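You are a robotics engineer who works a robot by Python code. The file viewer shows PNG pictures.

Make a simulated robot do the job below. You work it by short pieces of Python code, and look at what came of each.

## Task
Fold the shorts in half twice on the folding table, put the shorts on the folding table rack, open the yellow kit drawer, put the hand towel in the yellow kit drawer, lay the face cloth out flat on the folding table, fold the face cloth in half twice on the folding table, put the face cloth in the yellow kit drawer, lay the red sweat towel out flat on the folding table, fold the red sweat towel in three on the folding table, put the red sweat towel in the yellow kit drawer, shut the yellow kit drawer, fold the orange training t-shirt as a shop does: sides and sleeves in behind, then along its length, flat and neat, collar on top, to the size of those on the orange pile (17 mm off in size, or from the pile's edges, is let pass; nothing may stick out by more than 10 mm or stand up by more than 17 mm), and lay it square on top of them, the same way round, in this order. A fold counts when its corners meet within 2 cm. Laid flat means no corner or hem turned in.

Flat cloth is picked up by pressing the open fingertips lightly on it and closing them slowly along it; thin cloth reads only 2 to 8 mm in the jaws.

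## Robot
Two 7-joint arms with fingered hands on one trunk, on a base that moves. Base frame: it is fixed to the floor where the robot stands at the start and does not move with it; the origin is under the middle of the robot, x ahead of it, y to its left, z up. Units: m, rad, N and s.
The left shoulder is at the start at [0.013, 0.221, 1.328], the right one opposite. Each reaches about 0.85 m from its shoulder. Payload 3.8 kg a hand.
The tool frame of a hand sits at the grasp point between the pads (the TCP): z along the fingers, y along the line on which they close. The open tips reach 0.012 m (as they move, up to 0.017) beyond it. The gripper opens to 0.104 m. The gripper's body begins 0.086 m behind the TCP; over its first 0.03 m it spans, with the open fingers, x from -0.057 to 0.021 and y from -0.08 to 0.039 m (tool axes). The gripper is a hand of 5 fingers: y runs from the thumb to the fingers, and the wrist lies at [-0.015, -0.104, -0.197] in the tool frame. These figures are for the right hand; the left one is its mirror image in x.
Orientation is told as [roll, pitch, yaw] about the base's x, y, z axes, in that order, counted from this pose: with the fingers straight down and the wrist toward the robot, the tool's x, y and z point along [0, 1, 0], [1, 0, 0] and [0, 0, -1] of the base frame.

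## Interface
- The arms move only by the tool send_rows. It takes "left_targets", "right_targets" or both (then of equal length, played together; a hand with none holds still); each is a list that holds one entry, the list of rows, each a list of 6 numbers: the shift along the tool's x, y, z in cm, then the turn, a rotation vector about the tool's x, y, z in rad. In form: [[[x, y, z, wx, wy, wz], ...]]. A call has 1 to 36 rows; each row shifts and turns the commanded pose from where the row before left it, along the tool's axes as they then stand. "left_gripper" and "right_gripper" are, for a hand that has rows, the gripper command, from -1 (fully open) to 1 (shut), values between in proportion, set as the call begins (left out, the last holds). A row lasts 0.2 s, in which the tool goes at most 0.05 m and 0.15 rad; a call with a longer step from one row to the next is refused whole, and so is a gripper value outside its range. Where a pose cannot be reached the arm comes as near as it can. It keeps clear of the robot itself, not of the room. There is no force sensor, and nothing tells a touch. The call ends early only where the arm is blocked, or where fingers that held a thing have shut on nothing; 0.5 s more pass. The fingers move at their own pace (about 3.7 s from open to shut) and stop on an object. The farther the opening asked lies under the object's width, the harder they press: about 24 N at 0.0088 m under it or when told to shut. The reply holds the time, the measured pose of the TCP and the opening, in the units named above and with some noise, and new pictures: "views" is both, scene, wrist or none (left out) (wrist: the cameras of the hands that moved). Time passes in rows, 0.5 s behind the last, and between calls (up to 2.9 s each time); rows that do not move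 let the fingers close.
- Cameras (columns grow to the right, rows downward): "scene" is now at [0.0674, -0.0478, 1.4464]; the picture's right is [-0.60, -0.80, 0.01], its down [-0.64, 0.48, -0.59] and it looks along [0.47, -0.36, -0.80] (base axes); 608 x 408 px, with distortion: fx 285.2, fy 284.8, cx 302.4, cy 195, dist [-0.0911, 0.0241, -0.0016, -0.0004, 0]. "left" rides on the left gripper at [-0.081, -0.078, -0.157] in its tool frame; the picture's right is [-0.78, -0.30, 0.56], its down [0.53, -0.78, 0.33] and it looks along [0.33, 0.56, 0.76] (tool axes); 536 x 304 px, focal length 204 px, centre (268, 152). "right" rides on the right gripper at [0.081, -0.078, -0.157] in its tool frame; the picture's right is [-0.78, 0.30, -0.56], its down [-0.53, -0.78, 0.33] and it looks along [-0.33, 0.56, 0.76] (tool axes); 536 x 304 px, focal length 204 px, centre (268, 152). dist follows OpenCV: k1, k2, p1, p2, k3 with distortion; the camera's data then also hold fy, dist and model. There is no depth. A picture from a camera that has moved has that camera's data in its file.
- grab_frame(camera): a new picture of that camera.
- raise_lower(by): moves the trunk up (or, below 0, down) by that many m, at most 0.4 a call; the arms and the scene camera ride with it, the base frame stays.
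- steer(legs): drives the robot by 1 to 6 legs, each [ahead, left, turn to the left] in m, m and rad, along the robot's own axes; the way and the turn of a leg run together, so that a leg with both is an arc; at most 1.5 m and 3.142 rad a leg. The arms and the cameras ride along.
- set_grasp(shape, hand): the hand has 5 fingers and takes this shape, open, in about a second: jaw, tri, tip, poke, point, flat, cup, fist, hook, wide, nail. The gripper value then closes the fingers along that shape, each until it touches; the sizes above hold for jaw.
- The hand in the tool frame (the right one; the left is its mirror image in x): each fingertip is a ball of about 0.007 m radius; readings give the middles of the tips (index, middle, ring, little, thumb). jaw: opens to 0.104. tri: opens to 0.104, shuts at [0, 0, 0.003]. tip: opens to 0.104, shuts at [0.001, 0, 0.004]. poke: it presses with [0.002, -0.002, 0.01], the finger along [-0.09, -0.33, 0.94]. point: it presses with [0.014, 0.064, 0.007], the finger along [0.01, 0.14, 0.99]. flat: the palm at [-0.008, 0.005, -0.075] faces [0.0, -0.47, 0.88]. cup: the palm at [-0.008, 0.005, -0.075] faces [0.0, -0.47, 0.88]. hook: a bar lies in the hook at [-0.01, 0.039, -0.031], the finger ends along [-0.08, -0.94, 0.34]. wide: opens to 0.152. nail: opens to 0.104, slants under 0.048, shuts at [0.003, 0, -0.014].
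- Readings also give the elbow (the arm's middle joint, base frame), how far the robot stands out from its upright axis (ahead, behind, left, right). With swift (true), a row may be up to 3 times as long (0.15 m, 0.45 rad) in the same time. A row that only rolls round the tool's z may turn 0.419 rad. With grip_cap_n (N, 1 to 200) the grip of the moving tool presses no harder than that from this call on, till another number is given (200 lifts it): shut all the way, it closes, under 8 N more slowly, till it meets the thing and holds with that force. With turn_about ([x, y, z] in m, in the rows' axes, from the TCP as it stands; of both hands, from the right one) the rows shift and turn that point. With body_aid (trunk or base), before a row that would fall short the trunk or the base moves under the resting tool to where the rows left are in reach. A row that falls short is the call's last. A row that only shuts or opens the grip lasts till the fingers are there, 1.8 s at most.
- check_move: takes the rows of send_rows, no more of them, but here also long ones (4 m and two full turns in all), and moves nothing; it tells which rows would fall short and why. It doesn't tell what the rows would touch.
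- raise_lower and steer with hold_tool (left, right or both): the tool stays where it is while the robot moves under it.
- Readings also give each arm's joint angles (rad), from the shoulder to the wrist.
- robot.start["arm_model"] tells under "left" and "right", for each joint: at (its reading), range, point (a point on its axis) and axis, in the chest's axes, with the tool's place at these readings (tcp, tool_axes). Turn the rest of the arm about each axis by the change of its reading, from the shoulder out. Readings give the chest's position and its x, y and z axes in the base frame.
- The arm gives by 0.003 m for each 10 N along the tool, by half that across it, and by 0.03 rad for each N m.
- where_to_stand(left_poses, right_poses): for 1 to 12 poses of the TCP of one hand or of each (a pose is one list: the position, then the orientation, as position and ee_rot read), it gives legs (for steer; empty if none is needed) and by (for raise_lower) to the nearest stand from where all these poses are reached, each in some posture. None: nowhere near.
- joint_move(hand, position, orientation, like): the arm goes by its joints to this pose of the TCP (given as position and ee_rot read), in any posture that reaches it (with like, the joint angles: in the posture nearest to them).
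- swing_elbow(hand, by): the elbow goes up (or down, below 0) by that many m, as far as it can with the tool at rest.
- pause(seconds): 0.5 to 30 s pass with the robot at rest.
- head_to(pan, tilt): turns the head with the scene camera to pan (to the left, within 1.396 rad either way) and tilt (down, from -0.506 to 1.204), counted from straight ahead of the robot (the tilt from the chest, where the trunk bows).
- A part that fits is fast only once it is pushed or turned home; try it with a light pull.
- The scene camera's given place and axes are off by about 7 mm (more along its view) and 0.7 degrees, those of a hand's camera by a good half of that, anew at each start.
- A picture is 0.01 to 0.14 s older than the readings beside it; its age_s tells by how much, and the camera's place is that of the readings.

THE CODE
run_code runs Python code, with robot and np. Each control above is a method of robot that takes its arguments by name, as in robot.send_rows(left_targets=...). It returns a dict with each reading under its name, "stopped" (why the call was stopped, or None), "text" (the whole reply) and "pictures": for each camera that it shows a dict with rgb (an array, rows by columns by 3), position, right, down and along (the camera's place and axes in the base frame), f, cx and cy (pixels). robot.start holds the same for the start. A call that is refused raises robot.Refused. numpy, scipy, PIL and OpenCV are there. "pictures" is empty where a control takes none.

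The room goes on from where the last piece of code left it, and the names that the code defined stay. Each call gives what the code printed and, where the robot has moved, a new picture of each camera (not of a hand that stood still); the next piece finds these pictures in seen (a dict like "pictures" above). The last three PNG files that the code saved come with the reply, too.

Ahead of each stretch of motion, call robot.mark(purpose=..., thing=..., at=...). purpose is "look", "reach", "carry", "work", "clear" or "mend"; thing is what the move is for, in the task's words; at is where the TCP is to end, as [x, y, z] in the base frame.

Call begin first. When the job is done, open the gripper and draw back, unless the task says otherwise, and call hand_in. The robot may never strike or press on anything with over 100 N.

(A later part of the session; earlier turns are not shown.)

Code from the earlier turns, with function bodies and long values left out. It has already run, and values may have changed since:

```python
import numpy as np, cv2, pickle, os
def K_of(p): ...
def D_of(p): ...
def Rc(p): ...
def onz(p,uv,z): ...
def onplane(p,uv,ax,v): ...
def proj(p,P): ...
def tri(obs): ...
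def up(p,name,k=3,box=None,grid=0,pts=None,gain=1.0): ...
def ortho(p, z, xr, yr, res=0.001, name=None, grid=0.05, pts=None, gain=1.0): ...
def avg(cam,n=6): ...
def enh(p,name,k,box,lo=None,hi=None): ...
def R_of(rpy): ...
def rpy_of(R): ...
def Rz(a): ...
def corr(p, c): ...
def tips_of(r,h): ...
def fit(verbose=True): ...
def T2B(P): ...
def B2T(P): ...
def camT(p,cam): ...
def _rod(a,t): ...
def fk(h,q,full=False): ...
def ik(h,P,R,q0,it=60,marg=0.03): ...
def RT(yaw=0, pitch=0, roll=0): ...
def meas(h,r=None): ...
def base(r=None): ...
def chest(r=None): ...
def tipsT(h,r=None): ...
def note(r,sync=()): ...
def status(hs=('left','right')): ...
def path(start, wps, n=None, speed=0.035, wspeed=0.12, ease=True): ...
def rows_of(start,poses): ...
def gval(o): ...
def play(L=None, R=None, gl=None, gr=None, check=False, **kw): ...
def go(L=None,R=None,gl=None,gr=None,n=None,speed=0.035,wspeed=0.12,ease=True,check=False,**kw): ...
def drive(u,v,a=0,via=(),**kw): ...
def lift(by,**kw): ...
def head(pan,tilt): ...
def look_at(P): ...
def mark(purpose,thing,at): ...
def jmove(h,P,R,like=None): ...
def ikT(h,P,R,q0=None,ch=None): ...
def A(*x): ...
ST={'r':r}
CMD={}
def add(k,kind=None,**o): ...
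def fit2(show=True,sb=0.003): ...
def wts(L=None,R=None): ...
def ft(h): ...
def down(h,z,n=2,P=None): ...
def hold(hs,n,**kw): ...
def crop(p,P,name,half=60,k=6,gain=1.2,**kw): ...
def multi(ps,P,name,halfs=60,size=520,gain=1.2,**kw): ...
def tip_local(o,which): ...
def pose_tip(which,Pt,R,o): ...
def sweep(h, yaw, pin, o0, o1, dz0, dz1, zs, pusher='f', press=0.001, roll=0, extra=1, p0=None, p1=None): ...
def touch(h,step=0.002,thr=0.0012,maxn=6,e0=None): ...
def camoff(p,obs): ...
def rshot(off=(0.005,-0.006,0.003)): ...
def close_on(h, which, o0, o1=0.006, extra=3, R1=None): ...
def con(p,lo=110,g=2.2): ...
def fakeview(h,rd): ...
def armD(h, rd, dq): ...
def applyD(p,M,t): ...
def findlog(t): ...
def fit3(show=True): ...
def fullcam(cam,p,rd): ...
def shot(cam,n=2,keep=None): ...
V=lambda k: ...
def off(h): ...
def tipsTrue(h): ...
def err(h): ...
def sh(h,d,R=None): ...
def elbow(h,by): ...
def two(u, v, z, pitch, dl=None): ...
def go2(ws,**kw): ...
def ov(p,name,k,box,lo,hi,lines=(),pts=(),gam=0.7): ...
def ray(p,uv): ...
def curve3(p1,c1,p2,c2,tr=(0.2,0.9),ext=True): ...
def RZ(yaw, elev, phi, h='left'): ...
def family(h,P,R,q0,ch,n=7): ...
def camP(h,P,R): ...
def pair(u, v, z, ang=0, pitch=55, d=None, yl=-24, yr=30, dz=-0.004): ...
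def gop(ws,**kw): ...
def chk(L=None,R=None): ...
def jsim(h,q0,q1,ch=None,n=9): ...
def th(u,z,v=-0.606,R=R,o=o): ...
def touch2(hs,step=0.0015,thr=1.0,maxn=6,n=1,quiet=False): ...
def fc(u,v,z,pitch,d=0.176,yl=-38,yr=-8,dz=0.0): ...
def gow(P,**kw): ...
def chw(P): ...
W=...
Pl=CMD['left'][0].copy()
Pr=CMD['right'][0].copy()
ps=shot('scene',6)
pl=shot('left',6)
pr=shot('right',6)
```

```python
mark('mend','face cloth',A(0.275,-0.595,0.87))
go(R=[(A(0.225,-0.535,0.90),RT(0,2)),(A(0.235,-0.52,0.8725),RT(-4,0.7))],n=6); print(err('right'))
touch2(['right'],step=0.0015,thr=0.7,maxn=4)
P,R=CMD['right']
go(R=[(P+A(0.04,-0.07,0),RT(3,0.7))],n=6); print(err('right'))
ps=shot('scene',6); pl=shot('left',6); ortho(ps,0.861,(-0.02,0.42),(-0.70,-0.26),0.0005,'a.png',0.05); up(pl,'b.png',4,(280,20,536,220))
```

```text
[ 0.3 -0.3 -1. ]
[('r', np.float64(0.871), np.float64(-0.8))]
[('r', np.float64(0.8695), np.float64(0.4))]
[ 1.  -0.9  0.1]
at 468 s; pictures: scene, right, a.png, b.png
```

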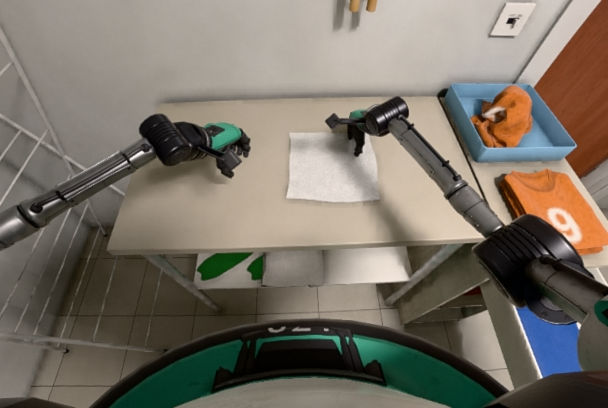

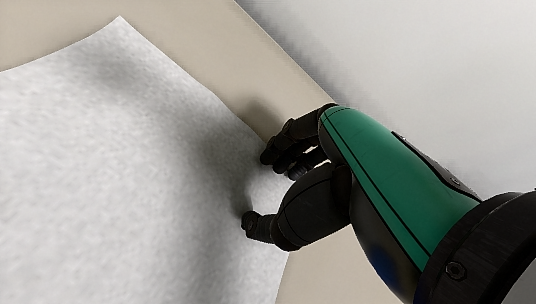

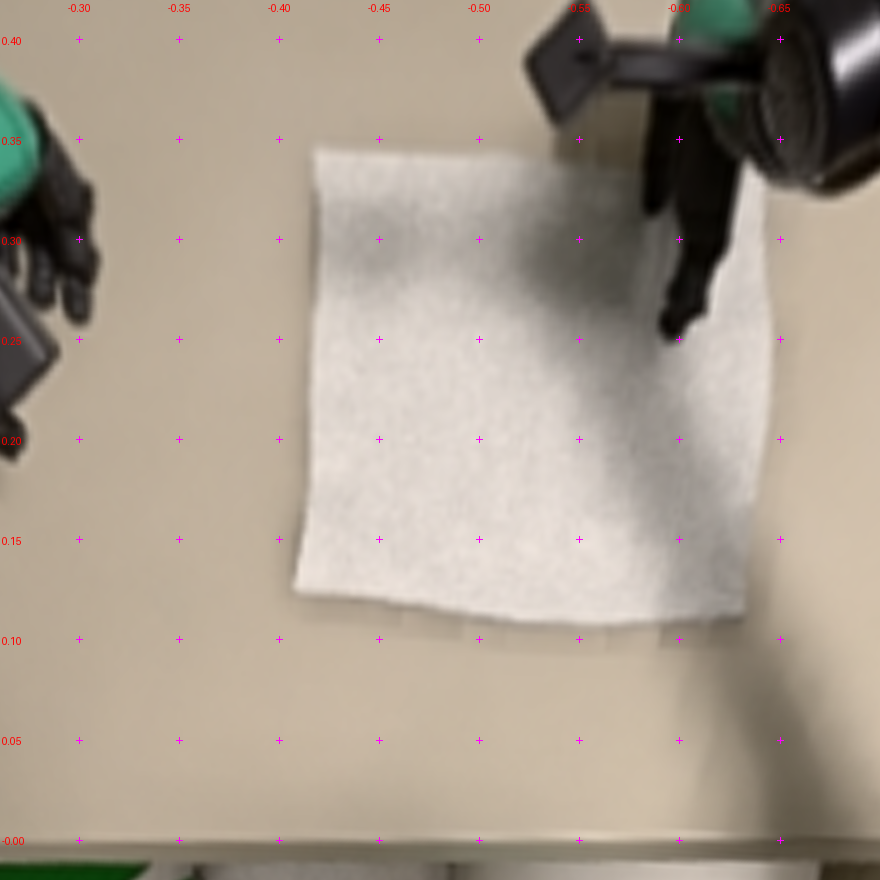

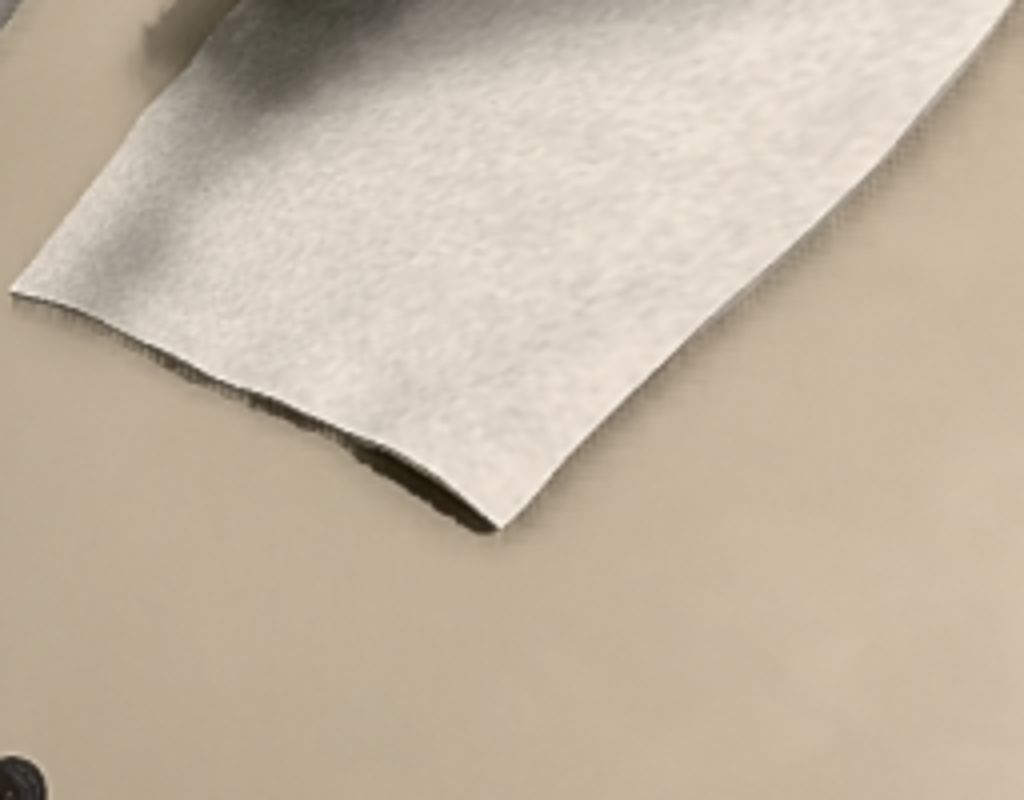

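```python
P,R=CMD['right']
mark('reach','face cloth',A(0.315,-0.53,0.88))
go(L=[(A(0.22,-0.33,0.99),RT(-18,4))],R=[(P+A(0,0,0.02),R),(A(0.25,-0.56,0.99),RT(14,4))],n=6,gl=gval(0.024),gr=gval(0.024))
lift(-0.075); drive(-0.315,-0.50,0); look_at(A(0.16,-0.52,0.86)); status()
ps=shot('scene',6); pl=shot('left',6); pr=shot('right',6)
ortho(ps,0.861,(0.05,0.40),(-0.70,-0.35),0.0004,'a.png',0.05); ortho(pl,0.861,(0.05,0.40),(-0.70,-0.35),0.0004,'b.png',0.05); ortho(pr,0.861,(0.05,0.40),(-0.70,-0.35),0.0004,'c.png',0.05)
```

```text
t 473.8 base [-0.3172 -0.4912 -0.0025] chest [-0.3312 -0.4967  1.244 ] trunk [-0.315, 0.141] out [0.64, 0.35, 0.43, 0.39]
  left [ 0.231  -0.3973  0.914 ] err [ 0.0476 -0.3126 -0.1   ] mm [0. 0. 0.] open 0.0232 q [0.639, 0.525, -0.714, 1.751, 0.492, -1.192, 0.436] elb [-0.1279 -0.1462  1.036 ]
  right [ 0.26   -0.6279  0.9143] err [ 0.0476 -0.3126 -0.3   ] mm [0. 0. 0.] open 0.0212 q [0.555, 0.365, -0.469, 1.656, 0.375, -1.241, 0.267] elb [-0.1354 -0.8093  1.0109]
at 474 s; pictures: scene, right, left, a.png, b.png, c.png
```

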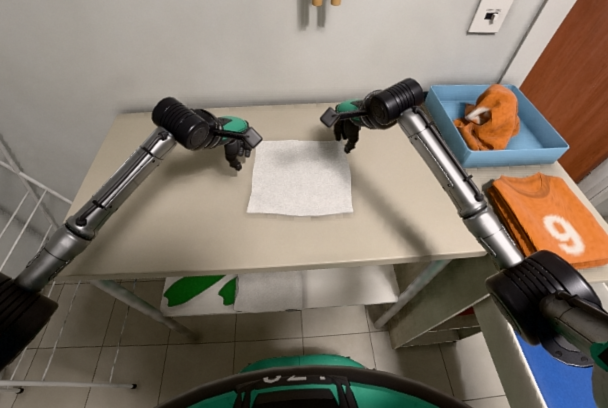

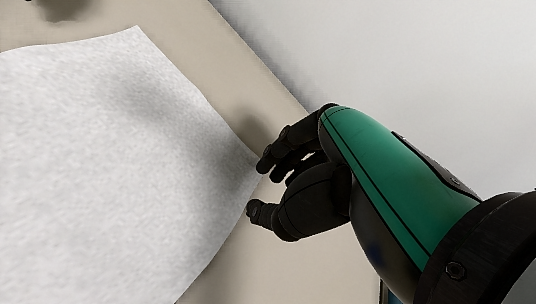

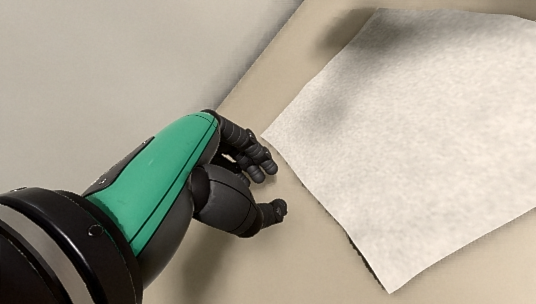

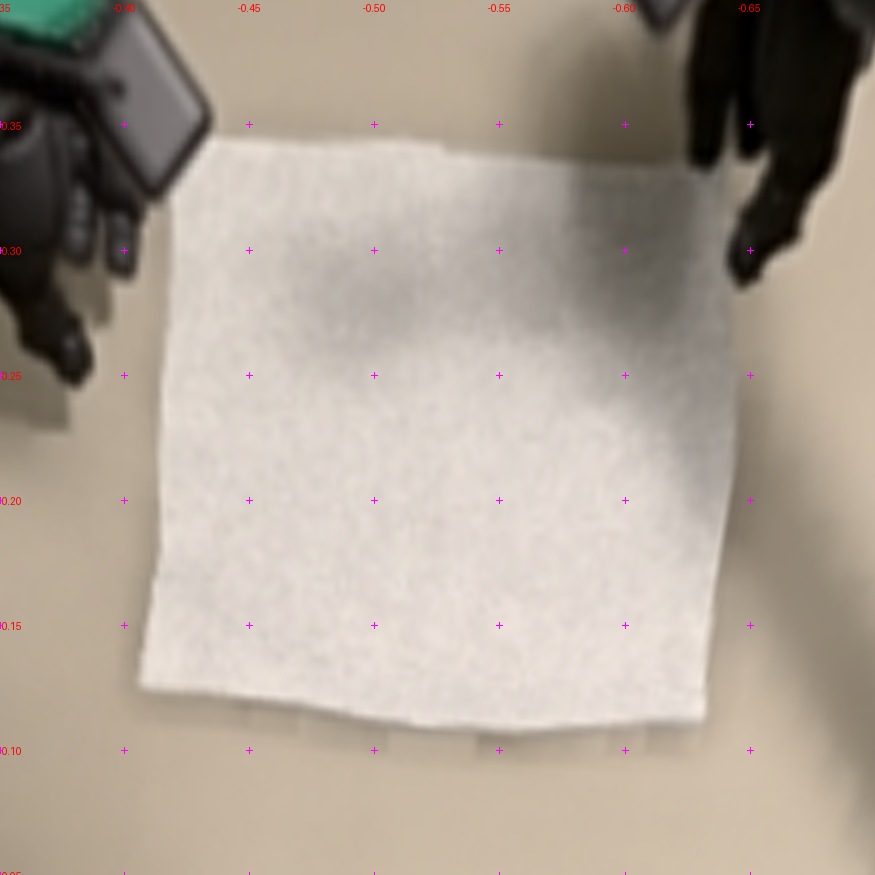

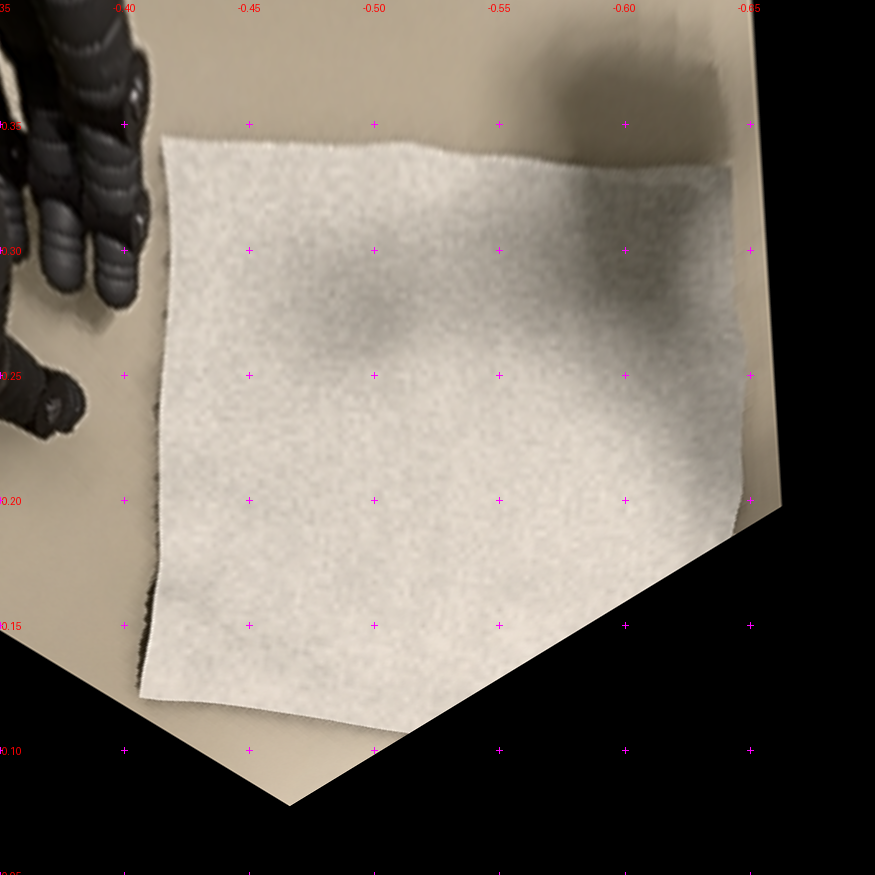

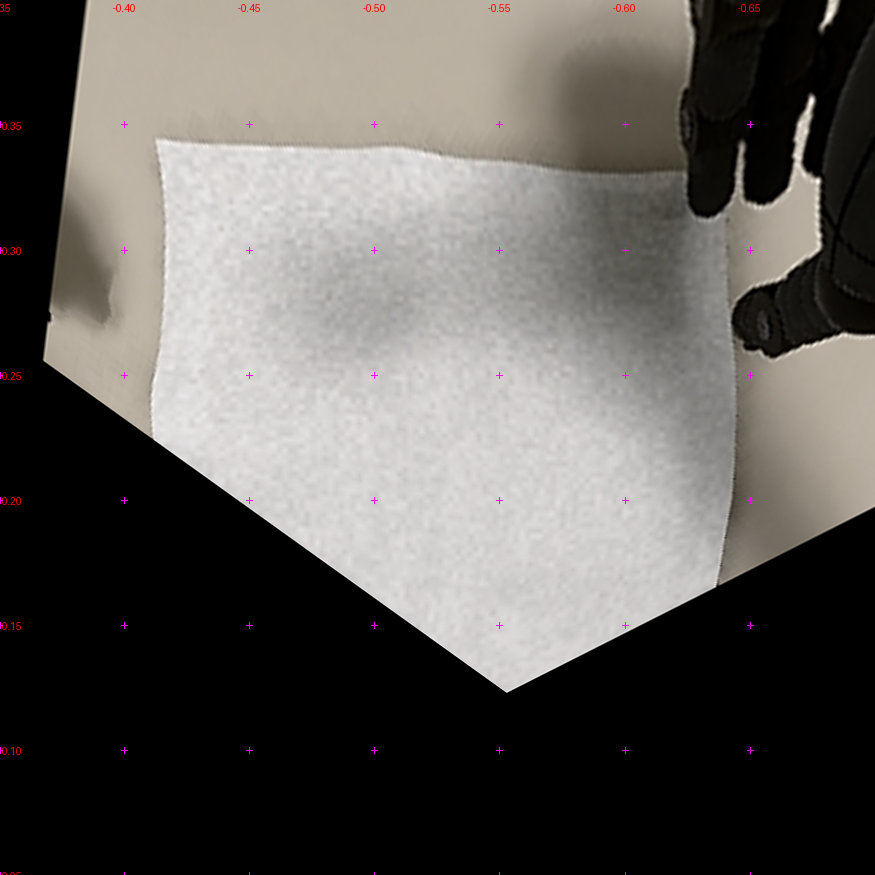

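```python
RLc=RT(-16,2); RRc=RT(11,1)
l=A(0.3155,-0.435,0.8755); r=A(0.305,-0.621,0.8715)
if chk(L=[(l-A(0,0,0.005),RLc)],R=[(r-A(0,0,0.005),RRc)]):
    go(L=[(l+A(-0.01,0.003,0.018),RLc),(l,RLc)],R=[(r+A(-0.005,0,0.018),RRc),(r,RRc)],n=6); print(err('left'),err('right'))
    touch2(['left','right'],step=0.0015,thr=1.0,maxn=5)
    print(tipsTrue('left')[[0,1,4]],tipsTrue('right')[[0,1,4]])
    hold(['left','right'],7,gl=1.0,gr=1.0); print(ST['r']['left_fingertips'],ST['r']['right_fingertips'],err('left'),err('right'))
    pl=shot('left',6); pr=shot('right',6)
    up(pl,'a.png',5,(190,100,390,280),gain=1.2); up(pr,'b.png',5,(150,100,350,280),gain=1.2)
```

```text
every row is in reach
[-0.8 -0.8  0.8] [-0.5 -0.6 -0.4]
[('l', np.float64(0.874), np.float64(1.8)), ('r', np.float64(0.87), np.float64(0.4))]
[('l', np.float64(0.8725), np.float64(2.8)), ('r', np.float64(0.8685), np.float64(1.1))]
[[ 0.3317 -0.4452  0.8706]
 [ 0.3359 -0.4288  0.8714]
 [ 0.2955 -0.4289  0.8697]] [[ 0.3248 -0.6118  0.87  ]
 [ 0.3275 -0.6292  0.8695]
 [ 0.2872 -0.6258  0.8712]]
[[-0.0064, 0.0059, 0.0053], [0.0124, 0.0004, 0.0032], [0.028, -0.0004, 0.0005], [0.0421, 0.002, -0.0121], [0.0003, -0.0078, 0.0038]] [[0.007, 0.0008, 0.0035], [-0.0116, -0.0008, 0.0027], [-0.0274, -0.0009, 0.0007], [-0.0429, 0.0022, -0.0114], [-0.002, 0.001, 0.0006]] [-1.1 -1.4  3. ] [-0.6 -0.5  1.6]
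at 480 s; pictures: scene, right, left, a.png, b.png
```

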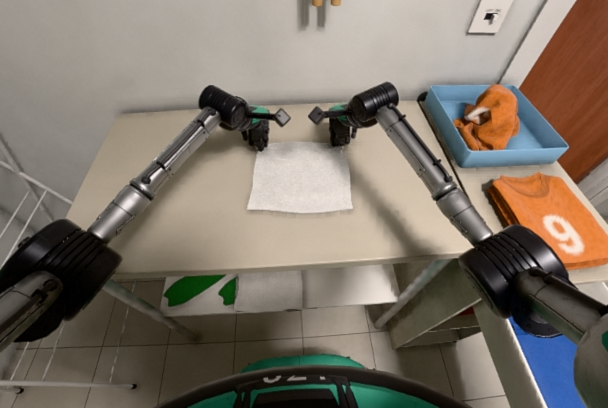

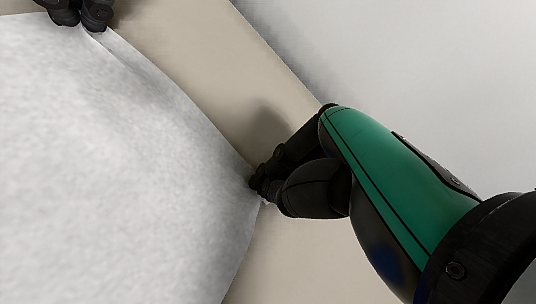

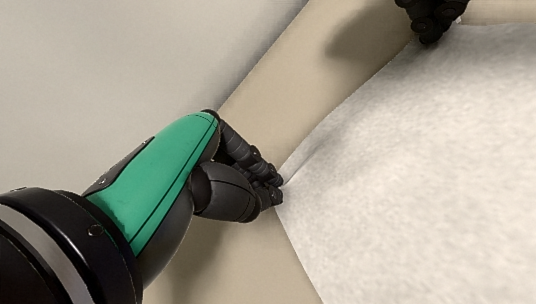

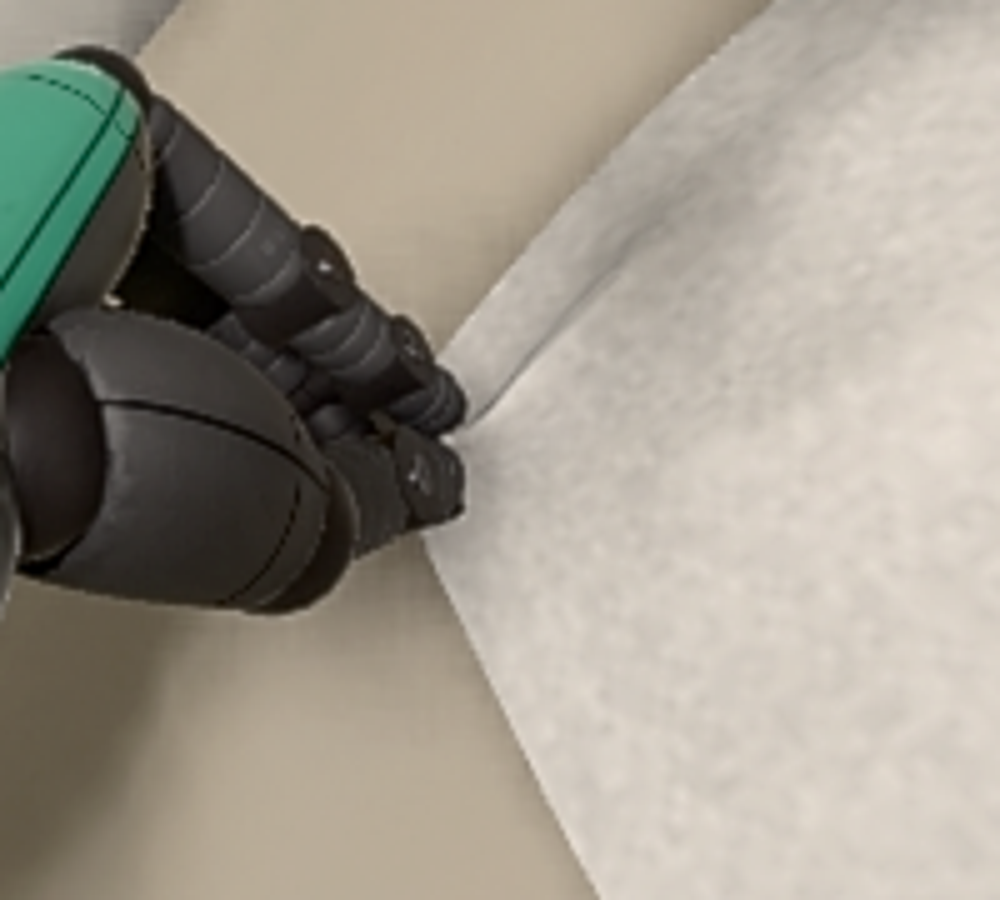

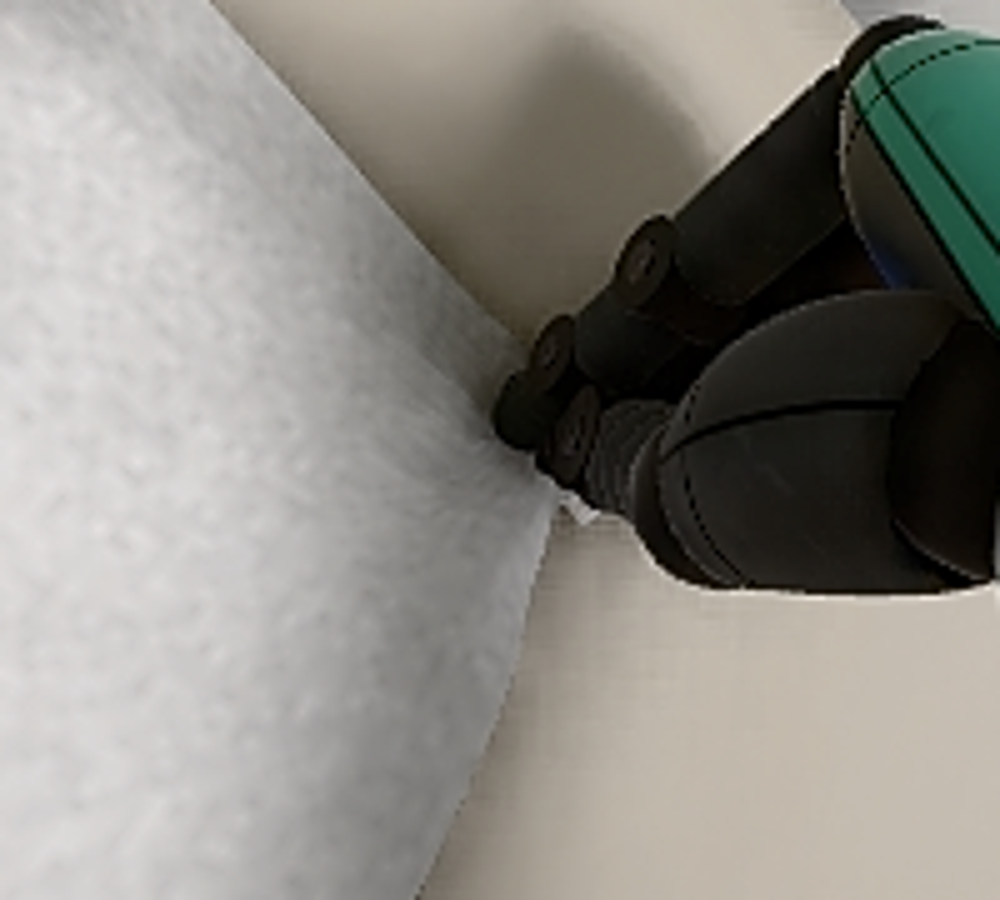

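```python
Pl=CMD['left'][0].copy(); Pr=CMD['right'][0].copy()
mark('work','face cloth',A(0.16,-0.52,0.88))
go(L=[(Pl+A(-0.008,0,0.028),RT(-16,6))],R=[(Pr+A(-0.008,0,0.028),RT(11,6))],n=3)
print(ST['r']['left_fingertips'],ST['r']['right_fingertips'])
pl=shot('left',4); pr=shot('right',4); up(pl,'a.png',3,(190,0,536,280),gain=1.2); up(pr,'b.png',3,(0,0,350,280),gain=1.2)
```

```text
[[-0.0064, 0.0059, 0.0053], [0.0124, 0.0004, 0.0032], [0.028, -0.0004, 0.0005], [0.0421, 0.002, -0.0121], [0.0003, -0.0078, 0.0038]] [[0.0067, 0.0055, 0.0045], [-0.0118, -0.0007, 0.0032], [-0.0282, 0.0005, 0.0001], [-0.0428, 0.0037, -0.0121], [-0.0003, 0.0004, 0.0016]]
at 482 s; pictures: scene, right, left, a.png, b.png
```

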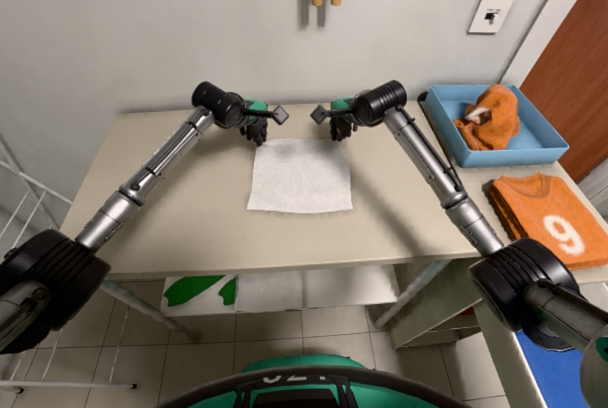

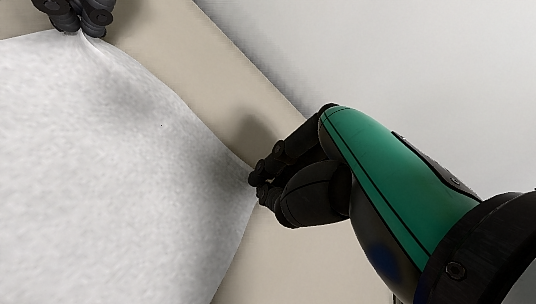

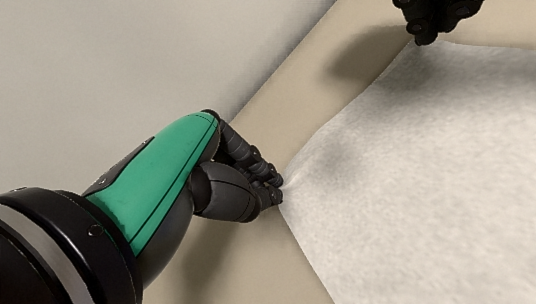

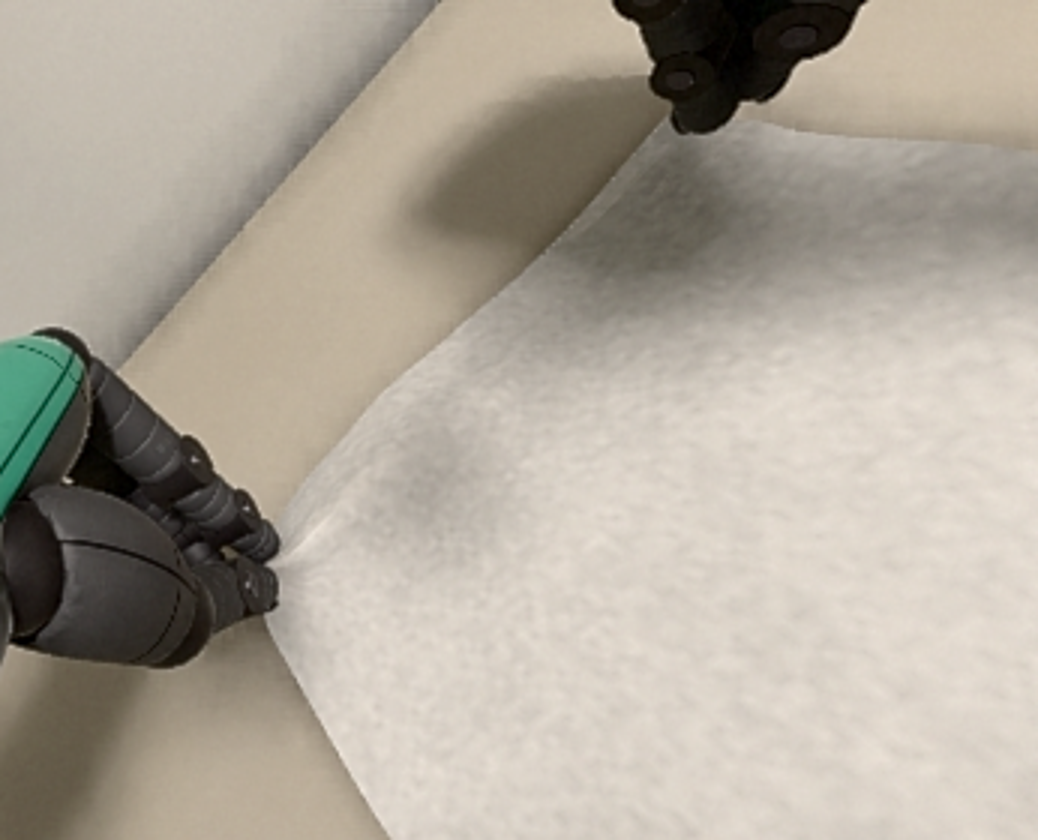

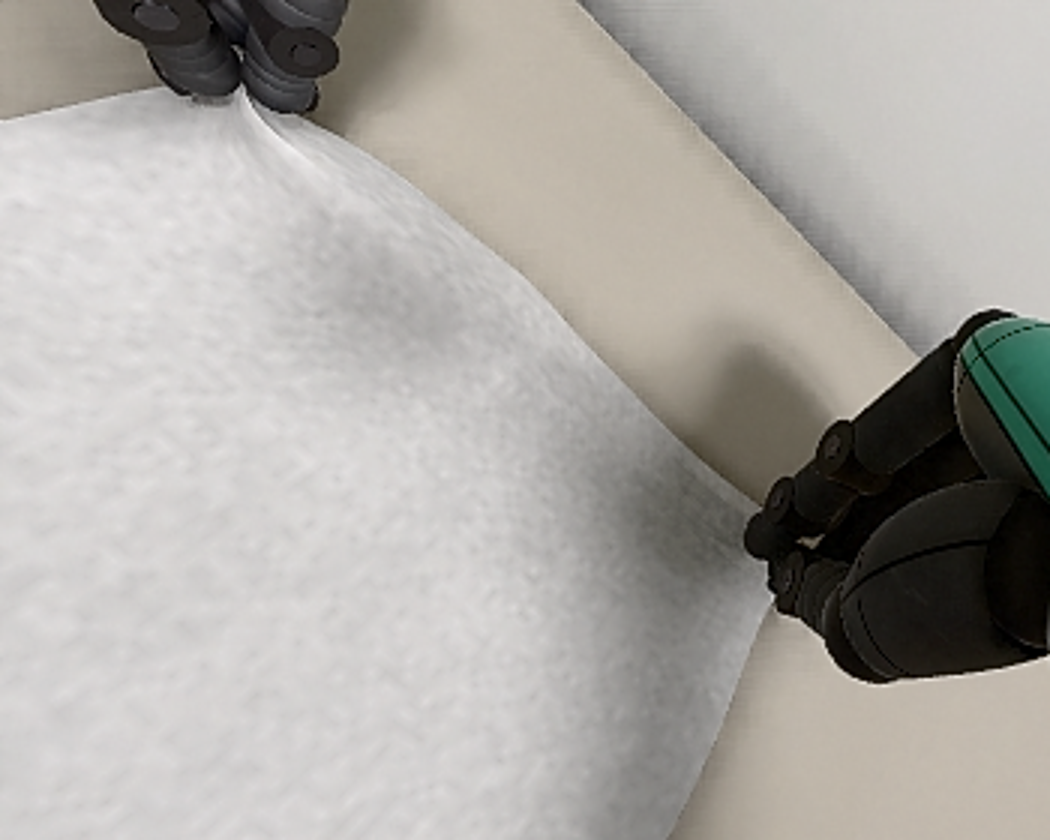

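```python
ps=shot('scene',6)
for z in (0.861,0.885):
    print(z,[np.round(onz(pl,uv,z),3) for uv in [(413,39),(443,40),(460,44),(380,76)]],[np.round(onz(pr,uv,z),3) for uv in [(253,169),(257,201),(245,227),(225,143)]])
print(tipsTrue('right')[[0,1,4]])
up(ps,'a.png',10,(300,110,380,180),gain=1.1,pts=[A(0.32,-0.641,0.861),A(0.27,-0.644,0.861)])
```

```text
0.861 [array([ 0.338, -0.636,  0.861]), array([ 0.312, -0.641,  0.861]), array([ 0.297, -0.64 ,  0.861]), array([ 0.335, -0.589,  0.861])] [array([ 0.338, -0.616,  0.861]), array([ 0.309, -0.639,  0.861]), array([ 0.278, -0.64 ,  0.861]), array([ 0.339, -0.574,  0.861])]
0.885 [array([ 0.319, -0.617,  0.885]), array([ 0.297, -0.621,  0.885]), array([ 0.284, -0.62 ,  0.885]), array([ 0.317, -0.576,  0.885])] [array([ 0.319, -0.61 ,  0.885]), array([ 0.294, -0.629,  0.885]), array([ 0.267, -0.63 ,  0.885]), array([ 0.32 , -0.572,  0.885])]
[[ 0.3041 -0.614   0.8961]
 [ 0.3014 -0.6333  0.8969]
 [ 0.3002 -0.6218  0.8985]]
at 487 s; pictures: a.png
```

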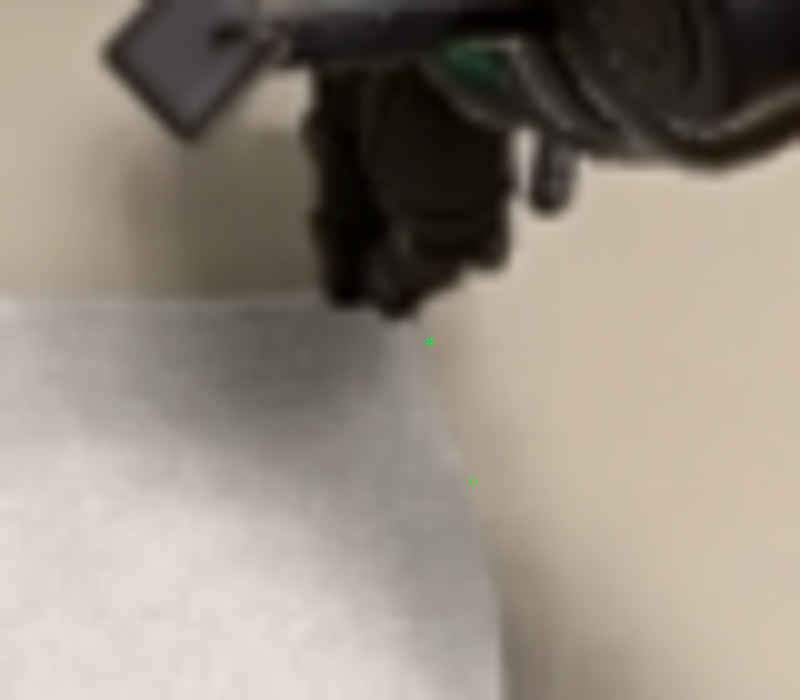

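```python
mark('mend','face cloth',A(0.303,-0.622,0.87))
r=A(0.303,-0.622,0.8715); RRc=RT(11,1.5)
go(R=[(r+A(0,0,0.02),RRc)],n=7,gr=gval(0.036),ease=False); print(ST['r']['right_opening'])
go(R=[(r-A(0,0,0.0015),RRc)],n=3); print(err('right'),ST['r']['right_opening'])
touch2(['right'],step=0.0015,thr=1.0,maxn=3)
print(tipsTrue('right')[[0,1,4]])
hold(['right'],8,gr=1.0); print(ST['r']['right_fingertips'],err('right'))
Pr=CMD['right'][0].copy()
mark('work','face cloth',A(0.16,-0.52,0.88))
go(R=[(Pr+A(-0.006,0,0.028),RT(11,6))],n=3); print(ST['r']['right_fingertips'])
pl=shot('left',4); pr=shot('right',4); up(pl,'a.png',3,(190,0,536,280),gain=1.2); up(pr,'b.png',3,(0,0,350,280),gain=1.2)
```

```text
0.0356
[ 0.2 -0.8  0.6] 0.0356
[('r', np.float64(0.8685), np.float64(1.2))]
[('r', np.float64(0.867), np.float64(1.7))]
[[ 0.3283 -0.6125  0.8695]
 [ 0.3312 -0.6295  0.8689]
 [ 0.282  -0.6275  0.8697]]
[[0.0048, 0.0132, 0.0038], [-0.011, 0.0109, 0.0035], [-0.0279, 0.0063, 0.0005], [-0.0433, 0.0084, -0.0119], [0.0021, -0.0036, -0.0008]] [ 0.4 -0.3  0.7]
[[0.0051, 0.0116, 0.0042], [-0.0113, 0.0105, 0.0036], [-0.0279, 0.0055, 0.0004], [-0.0427, 0.0063, -0.0121], [0.0021, -0.0031, 0.0001]]
at 497 s; pictures: scene, right, a.png, b.png
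```

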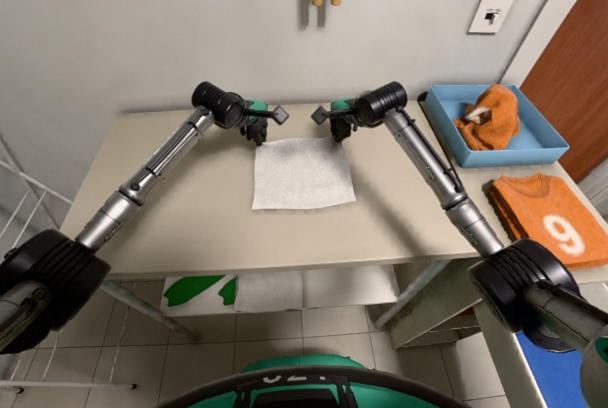

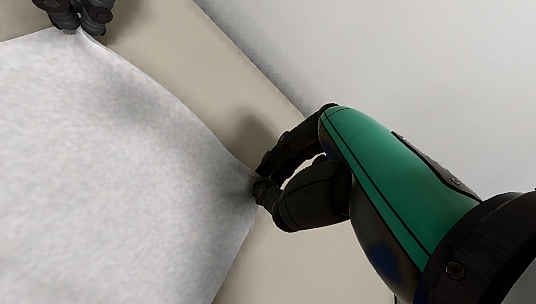

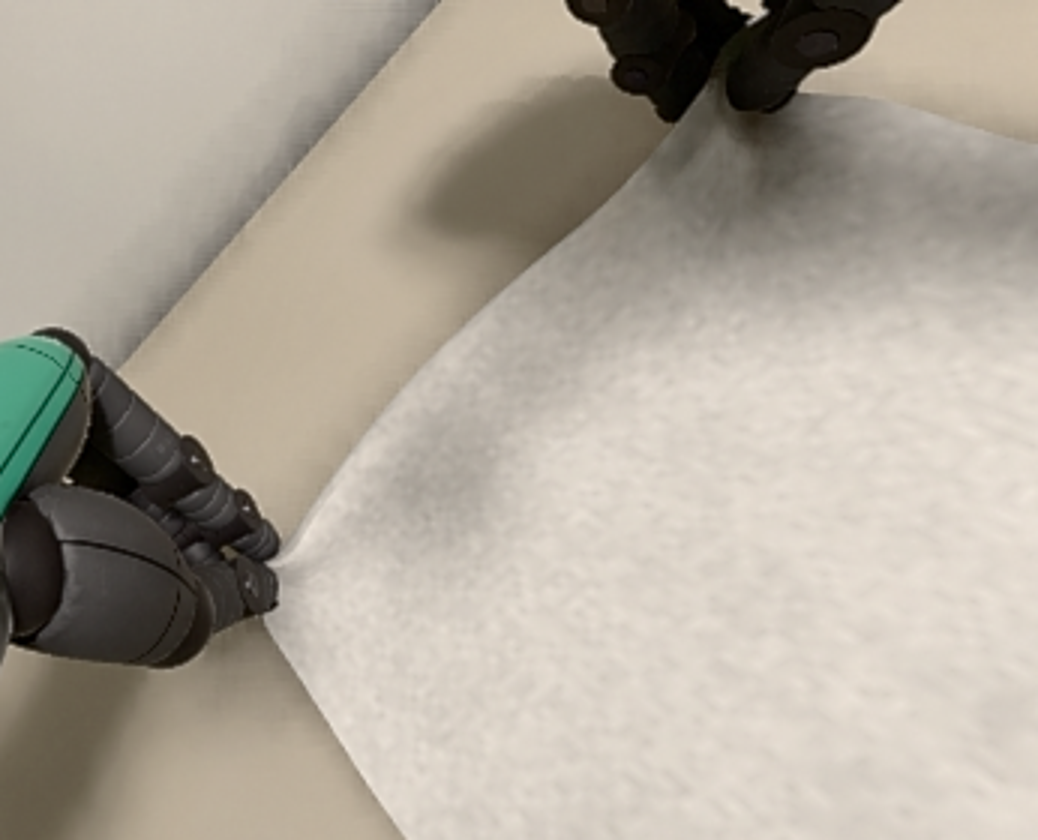

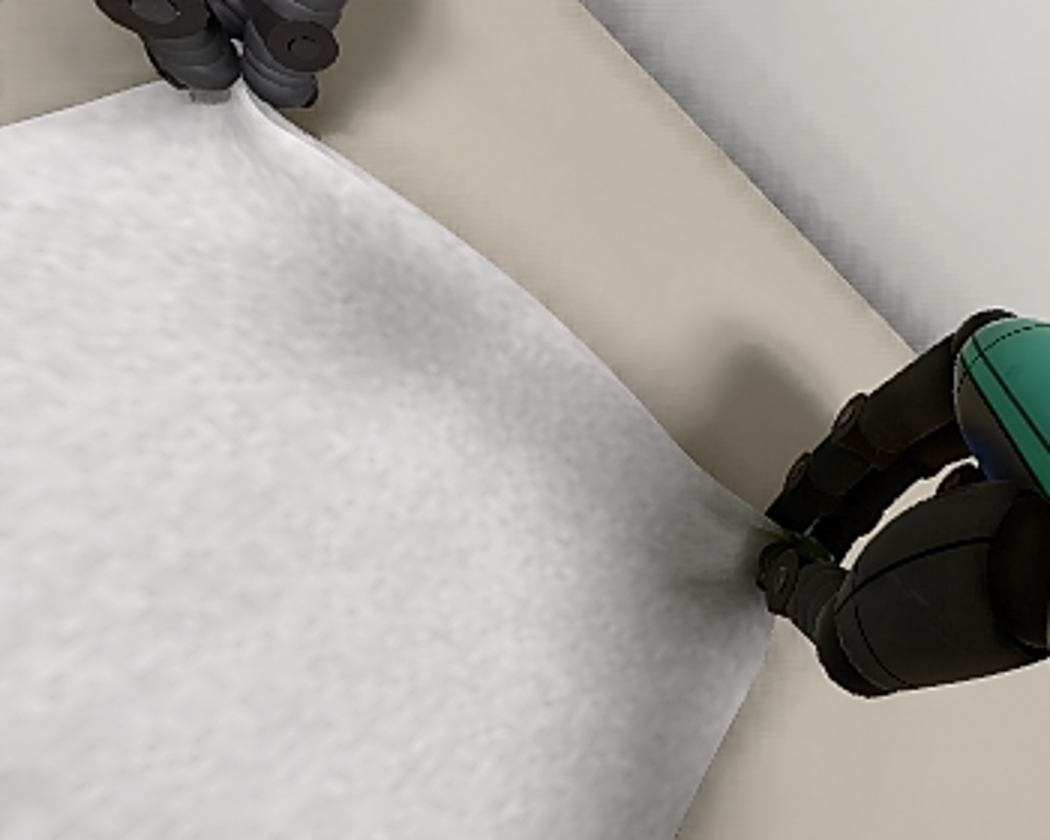

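```python
ps=shot('scene',4); NL=onz(ps,(252,209),0.861); NR=onz(ps,(355.5,201.5),0.861); print(NL,NR)
Pl=CMD['left'][0].copy(); Pr=CMD['right'][0].copy()
L=[(A(0.275,-0.436,0.928),RT(-16,12)),(A(0.235,-0.436,0.932),RT(-16,20)),(A(0.195,-0.436,0.908),RT(-16,28))]
Rr=[(A(0.27,-0.623,0.92),RT(11,12)),(A(0.24,-0.623,0.922),RT(11,20)),(A(0.21,-0.623,0.90),RT(11,28))]
if chk(L=L,R=Rr):
    go(L=L,R=Rr,n=10); status()
    ps=shot('scene',6); pl=shot('left',6); pr=shot('right',6)
    ortho(ps,0.861,(0.05,0.40),(-0.70,-0.35),0.0004,'a.png',0.05); up(pl,'b.png',3,(190,0,536,304),gain=1.1); up(pr,'c.png',3,(0,0,350,304),gain=1.1)
```

```text
[ 0.1326 -0.4175  0.861 ] [ 0.1375 -0.642   0.861 ]
every row is in reach
t 503.1 base [-0.3172 -0.4912 -0.0025] chest [-0.3317 -0.4967  1.2441] trunk [-0.315, 0.141] out [0.56, 0.35, 0.43, 0.4]
  left [ 0.1948 -0.4361  0.9082] err [-0.1584 -0.1364  0.2   ] mm [ 0.004 -0.002  0.001] open 0.0 q [0.281, 0.541, -0.716, 1.991, -0.133, -0.833, 0.766] elb [-0.2114 -0.1419  0.994 ]
  right [ 0.21   -0.6238  0.8993] err [ 0.0142 -0.8324 -0.7   ] mm [-0.001 -0.002  0.001] open 0.0064 q [0.086, 0.422, -0.4, 1.976, -0.04, -0.752, 0.485] elb [-0.2562 -0.8273  0.9721]
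at 507 s; pictures: scene, right, left, a.png, b.png, c.png
```

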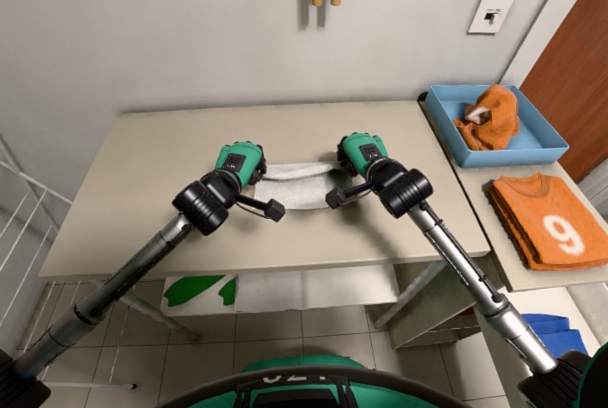

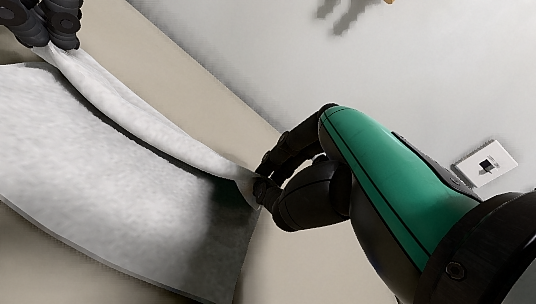

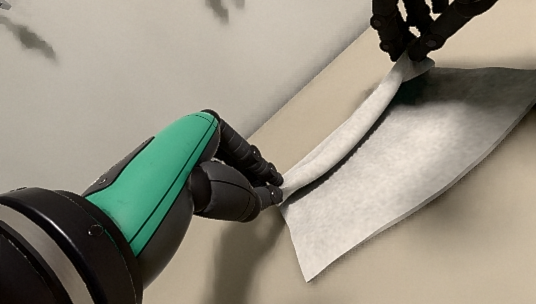

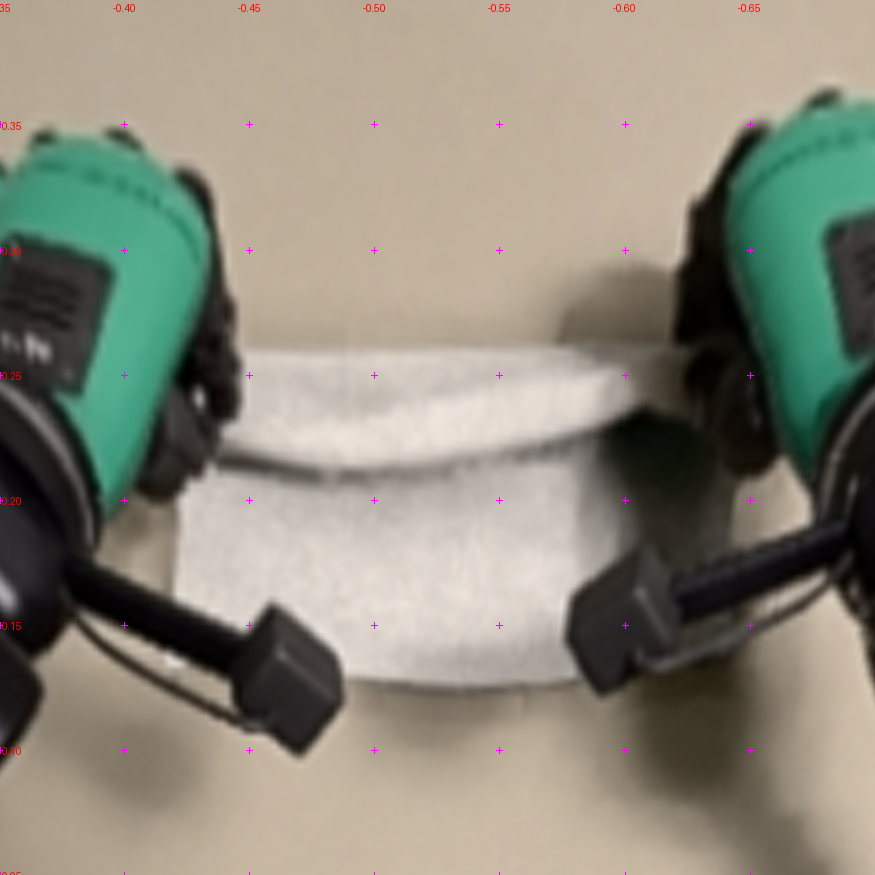

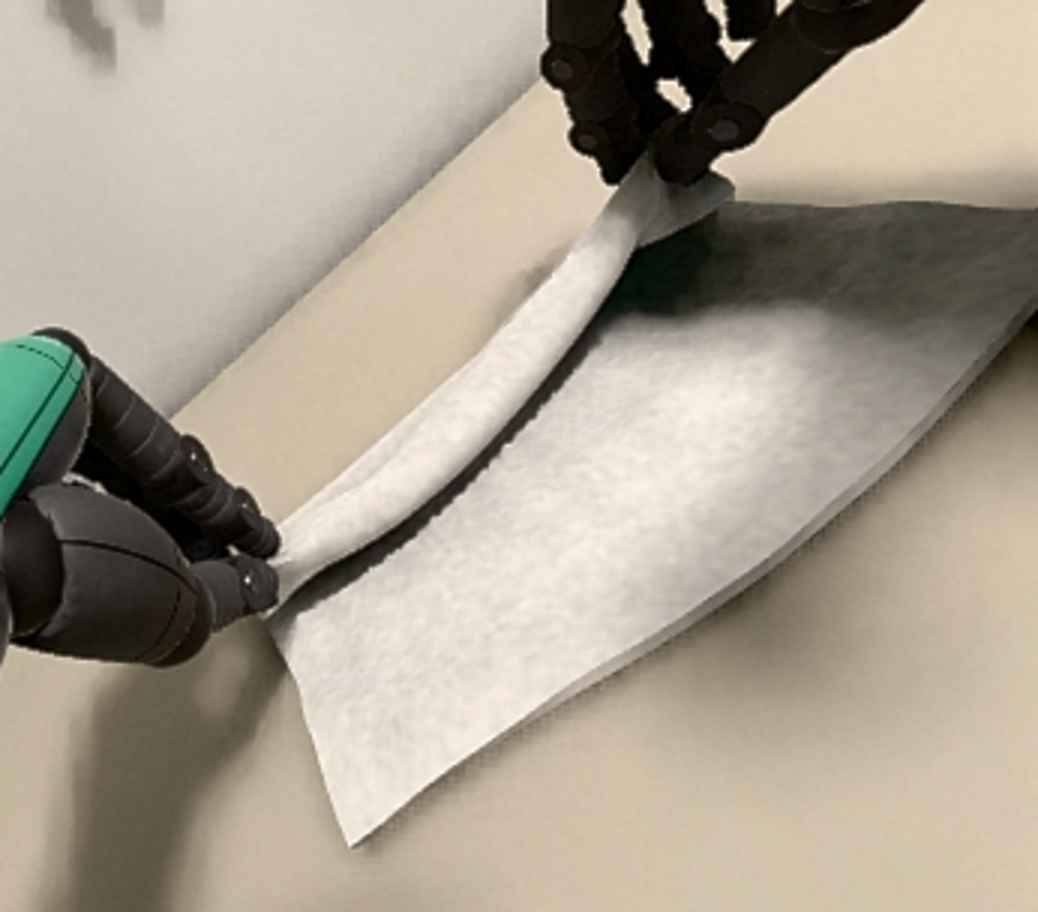

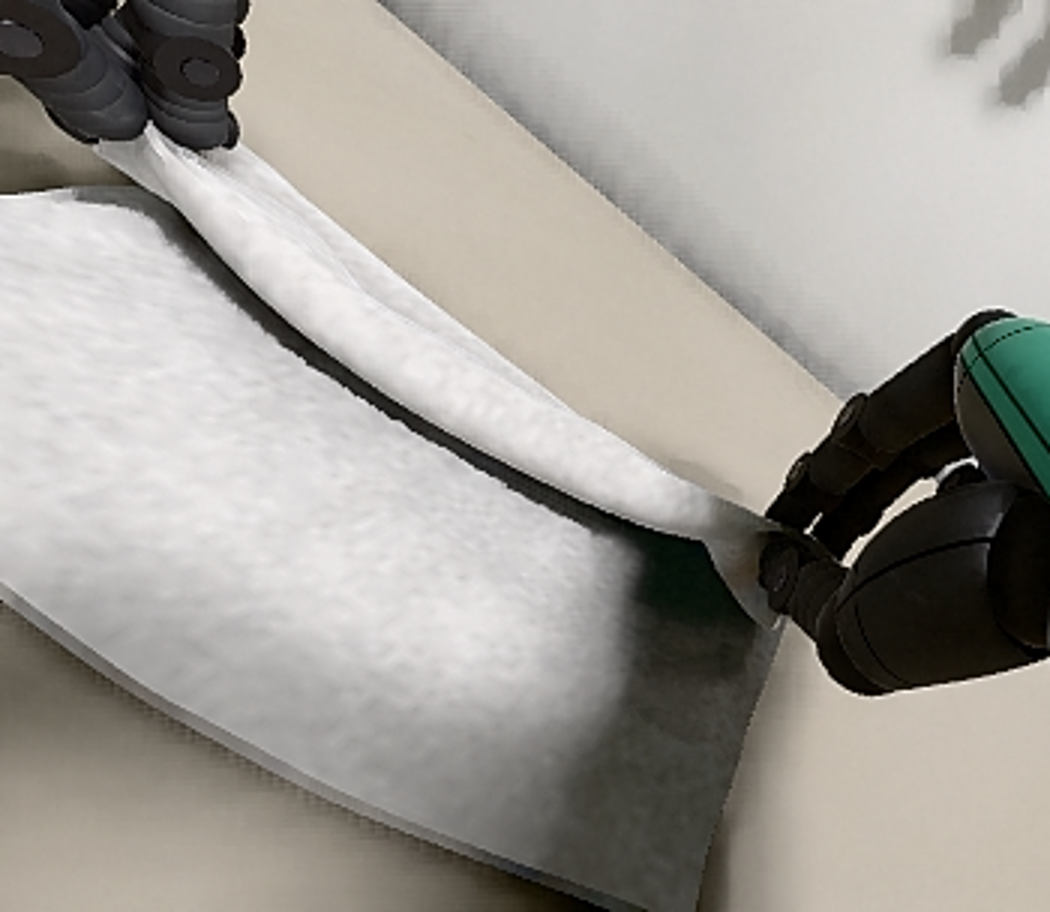

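```python
status(['left','right'])
ps=shot('scene');pl=shot('left');pr=shot('right')
import inspect
up(ps,'a.png',2);up(pl,'b.png',2);up(pr,'c.png',2)
```

```text
t 503.1 base [-0.3172 -0.4912 -0.0025] chest [-0.3317 -0.4967  1.2441] trunk [-0.315, 0.141] out [0.56, 0.35, 0.43, 0.4]
  left [ 0.1948 -0.4361  0.9082] err [-0.1584 -0.1364  0.2   ] mm [ 0.004 -0.002  0.001] open 0.0 q [0.281, 0.541, -0.716, 1.991, -0.133, -0.833, 0.766] elb [-0.2114 -0.1419  0.994 ]
  right [ 0.21   -0.6238  0.8993] err [ 0.0142 -0.8324 -0.7   ] mm [-0.001 -0.002  0.001] open 0.0064 q [0.086, 0.422, -0.4, 1.976, -0.04, -0.752, 0.485] elb [-0.2562 -0.8273  0.9721]
at 511 s; pictures: a.png, b.png, c.png
```

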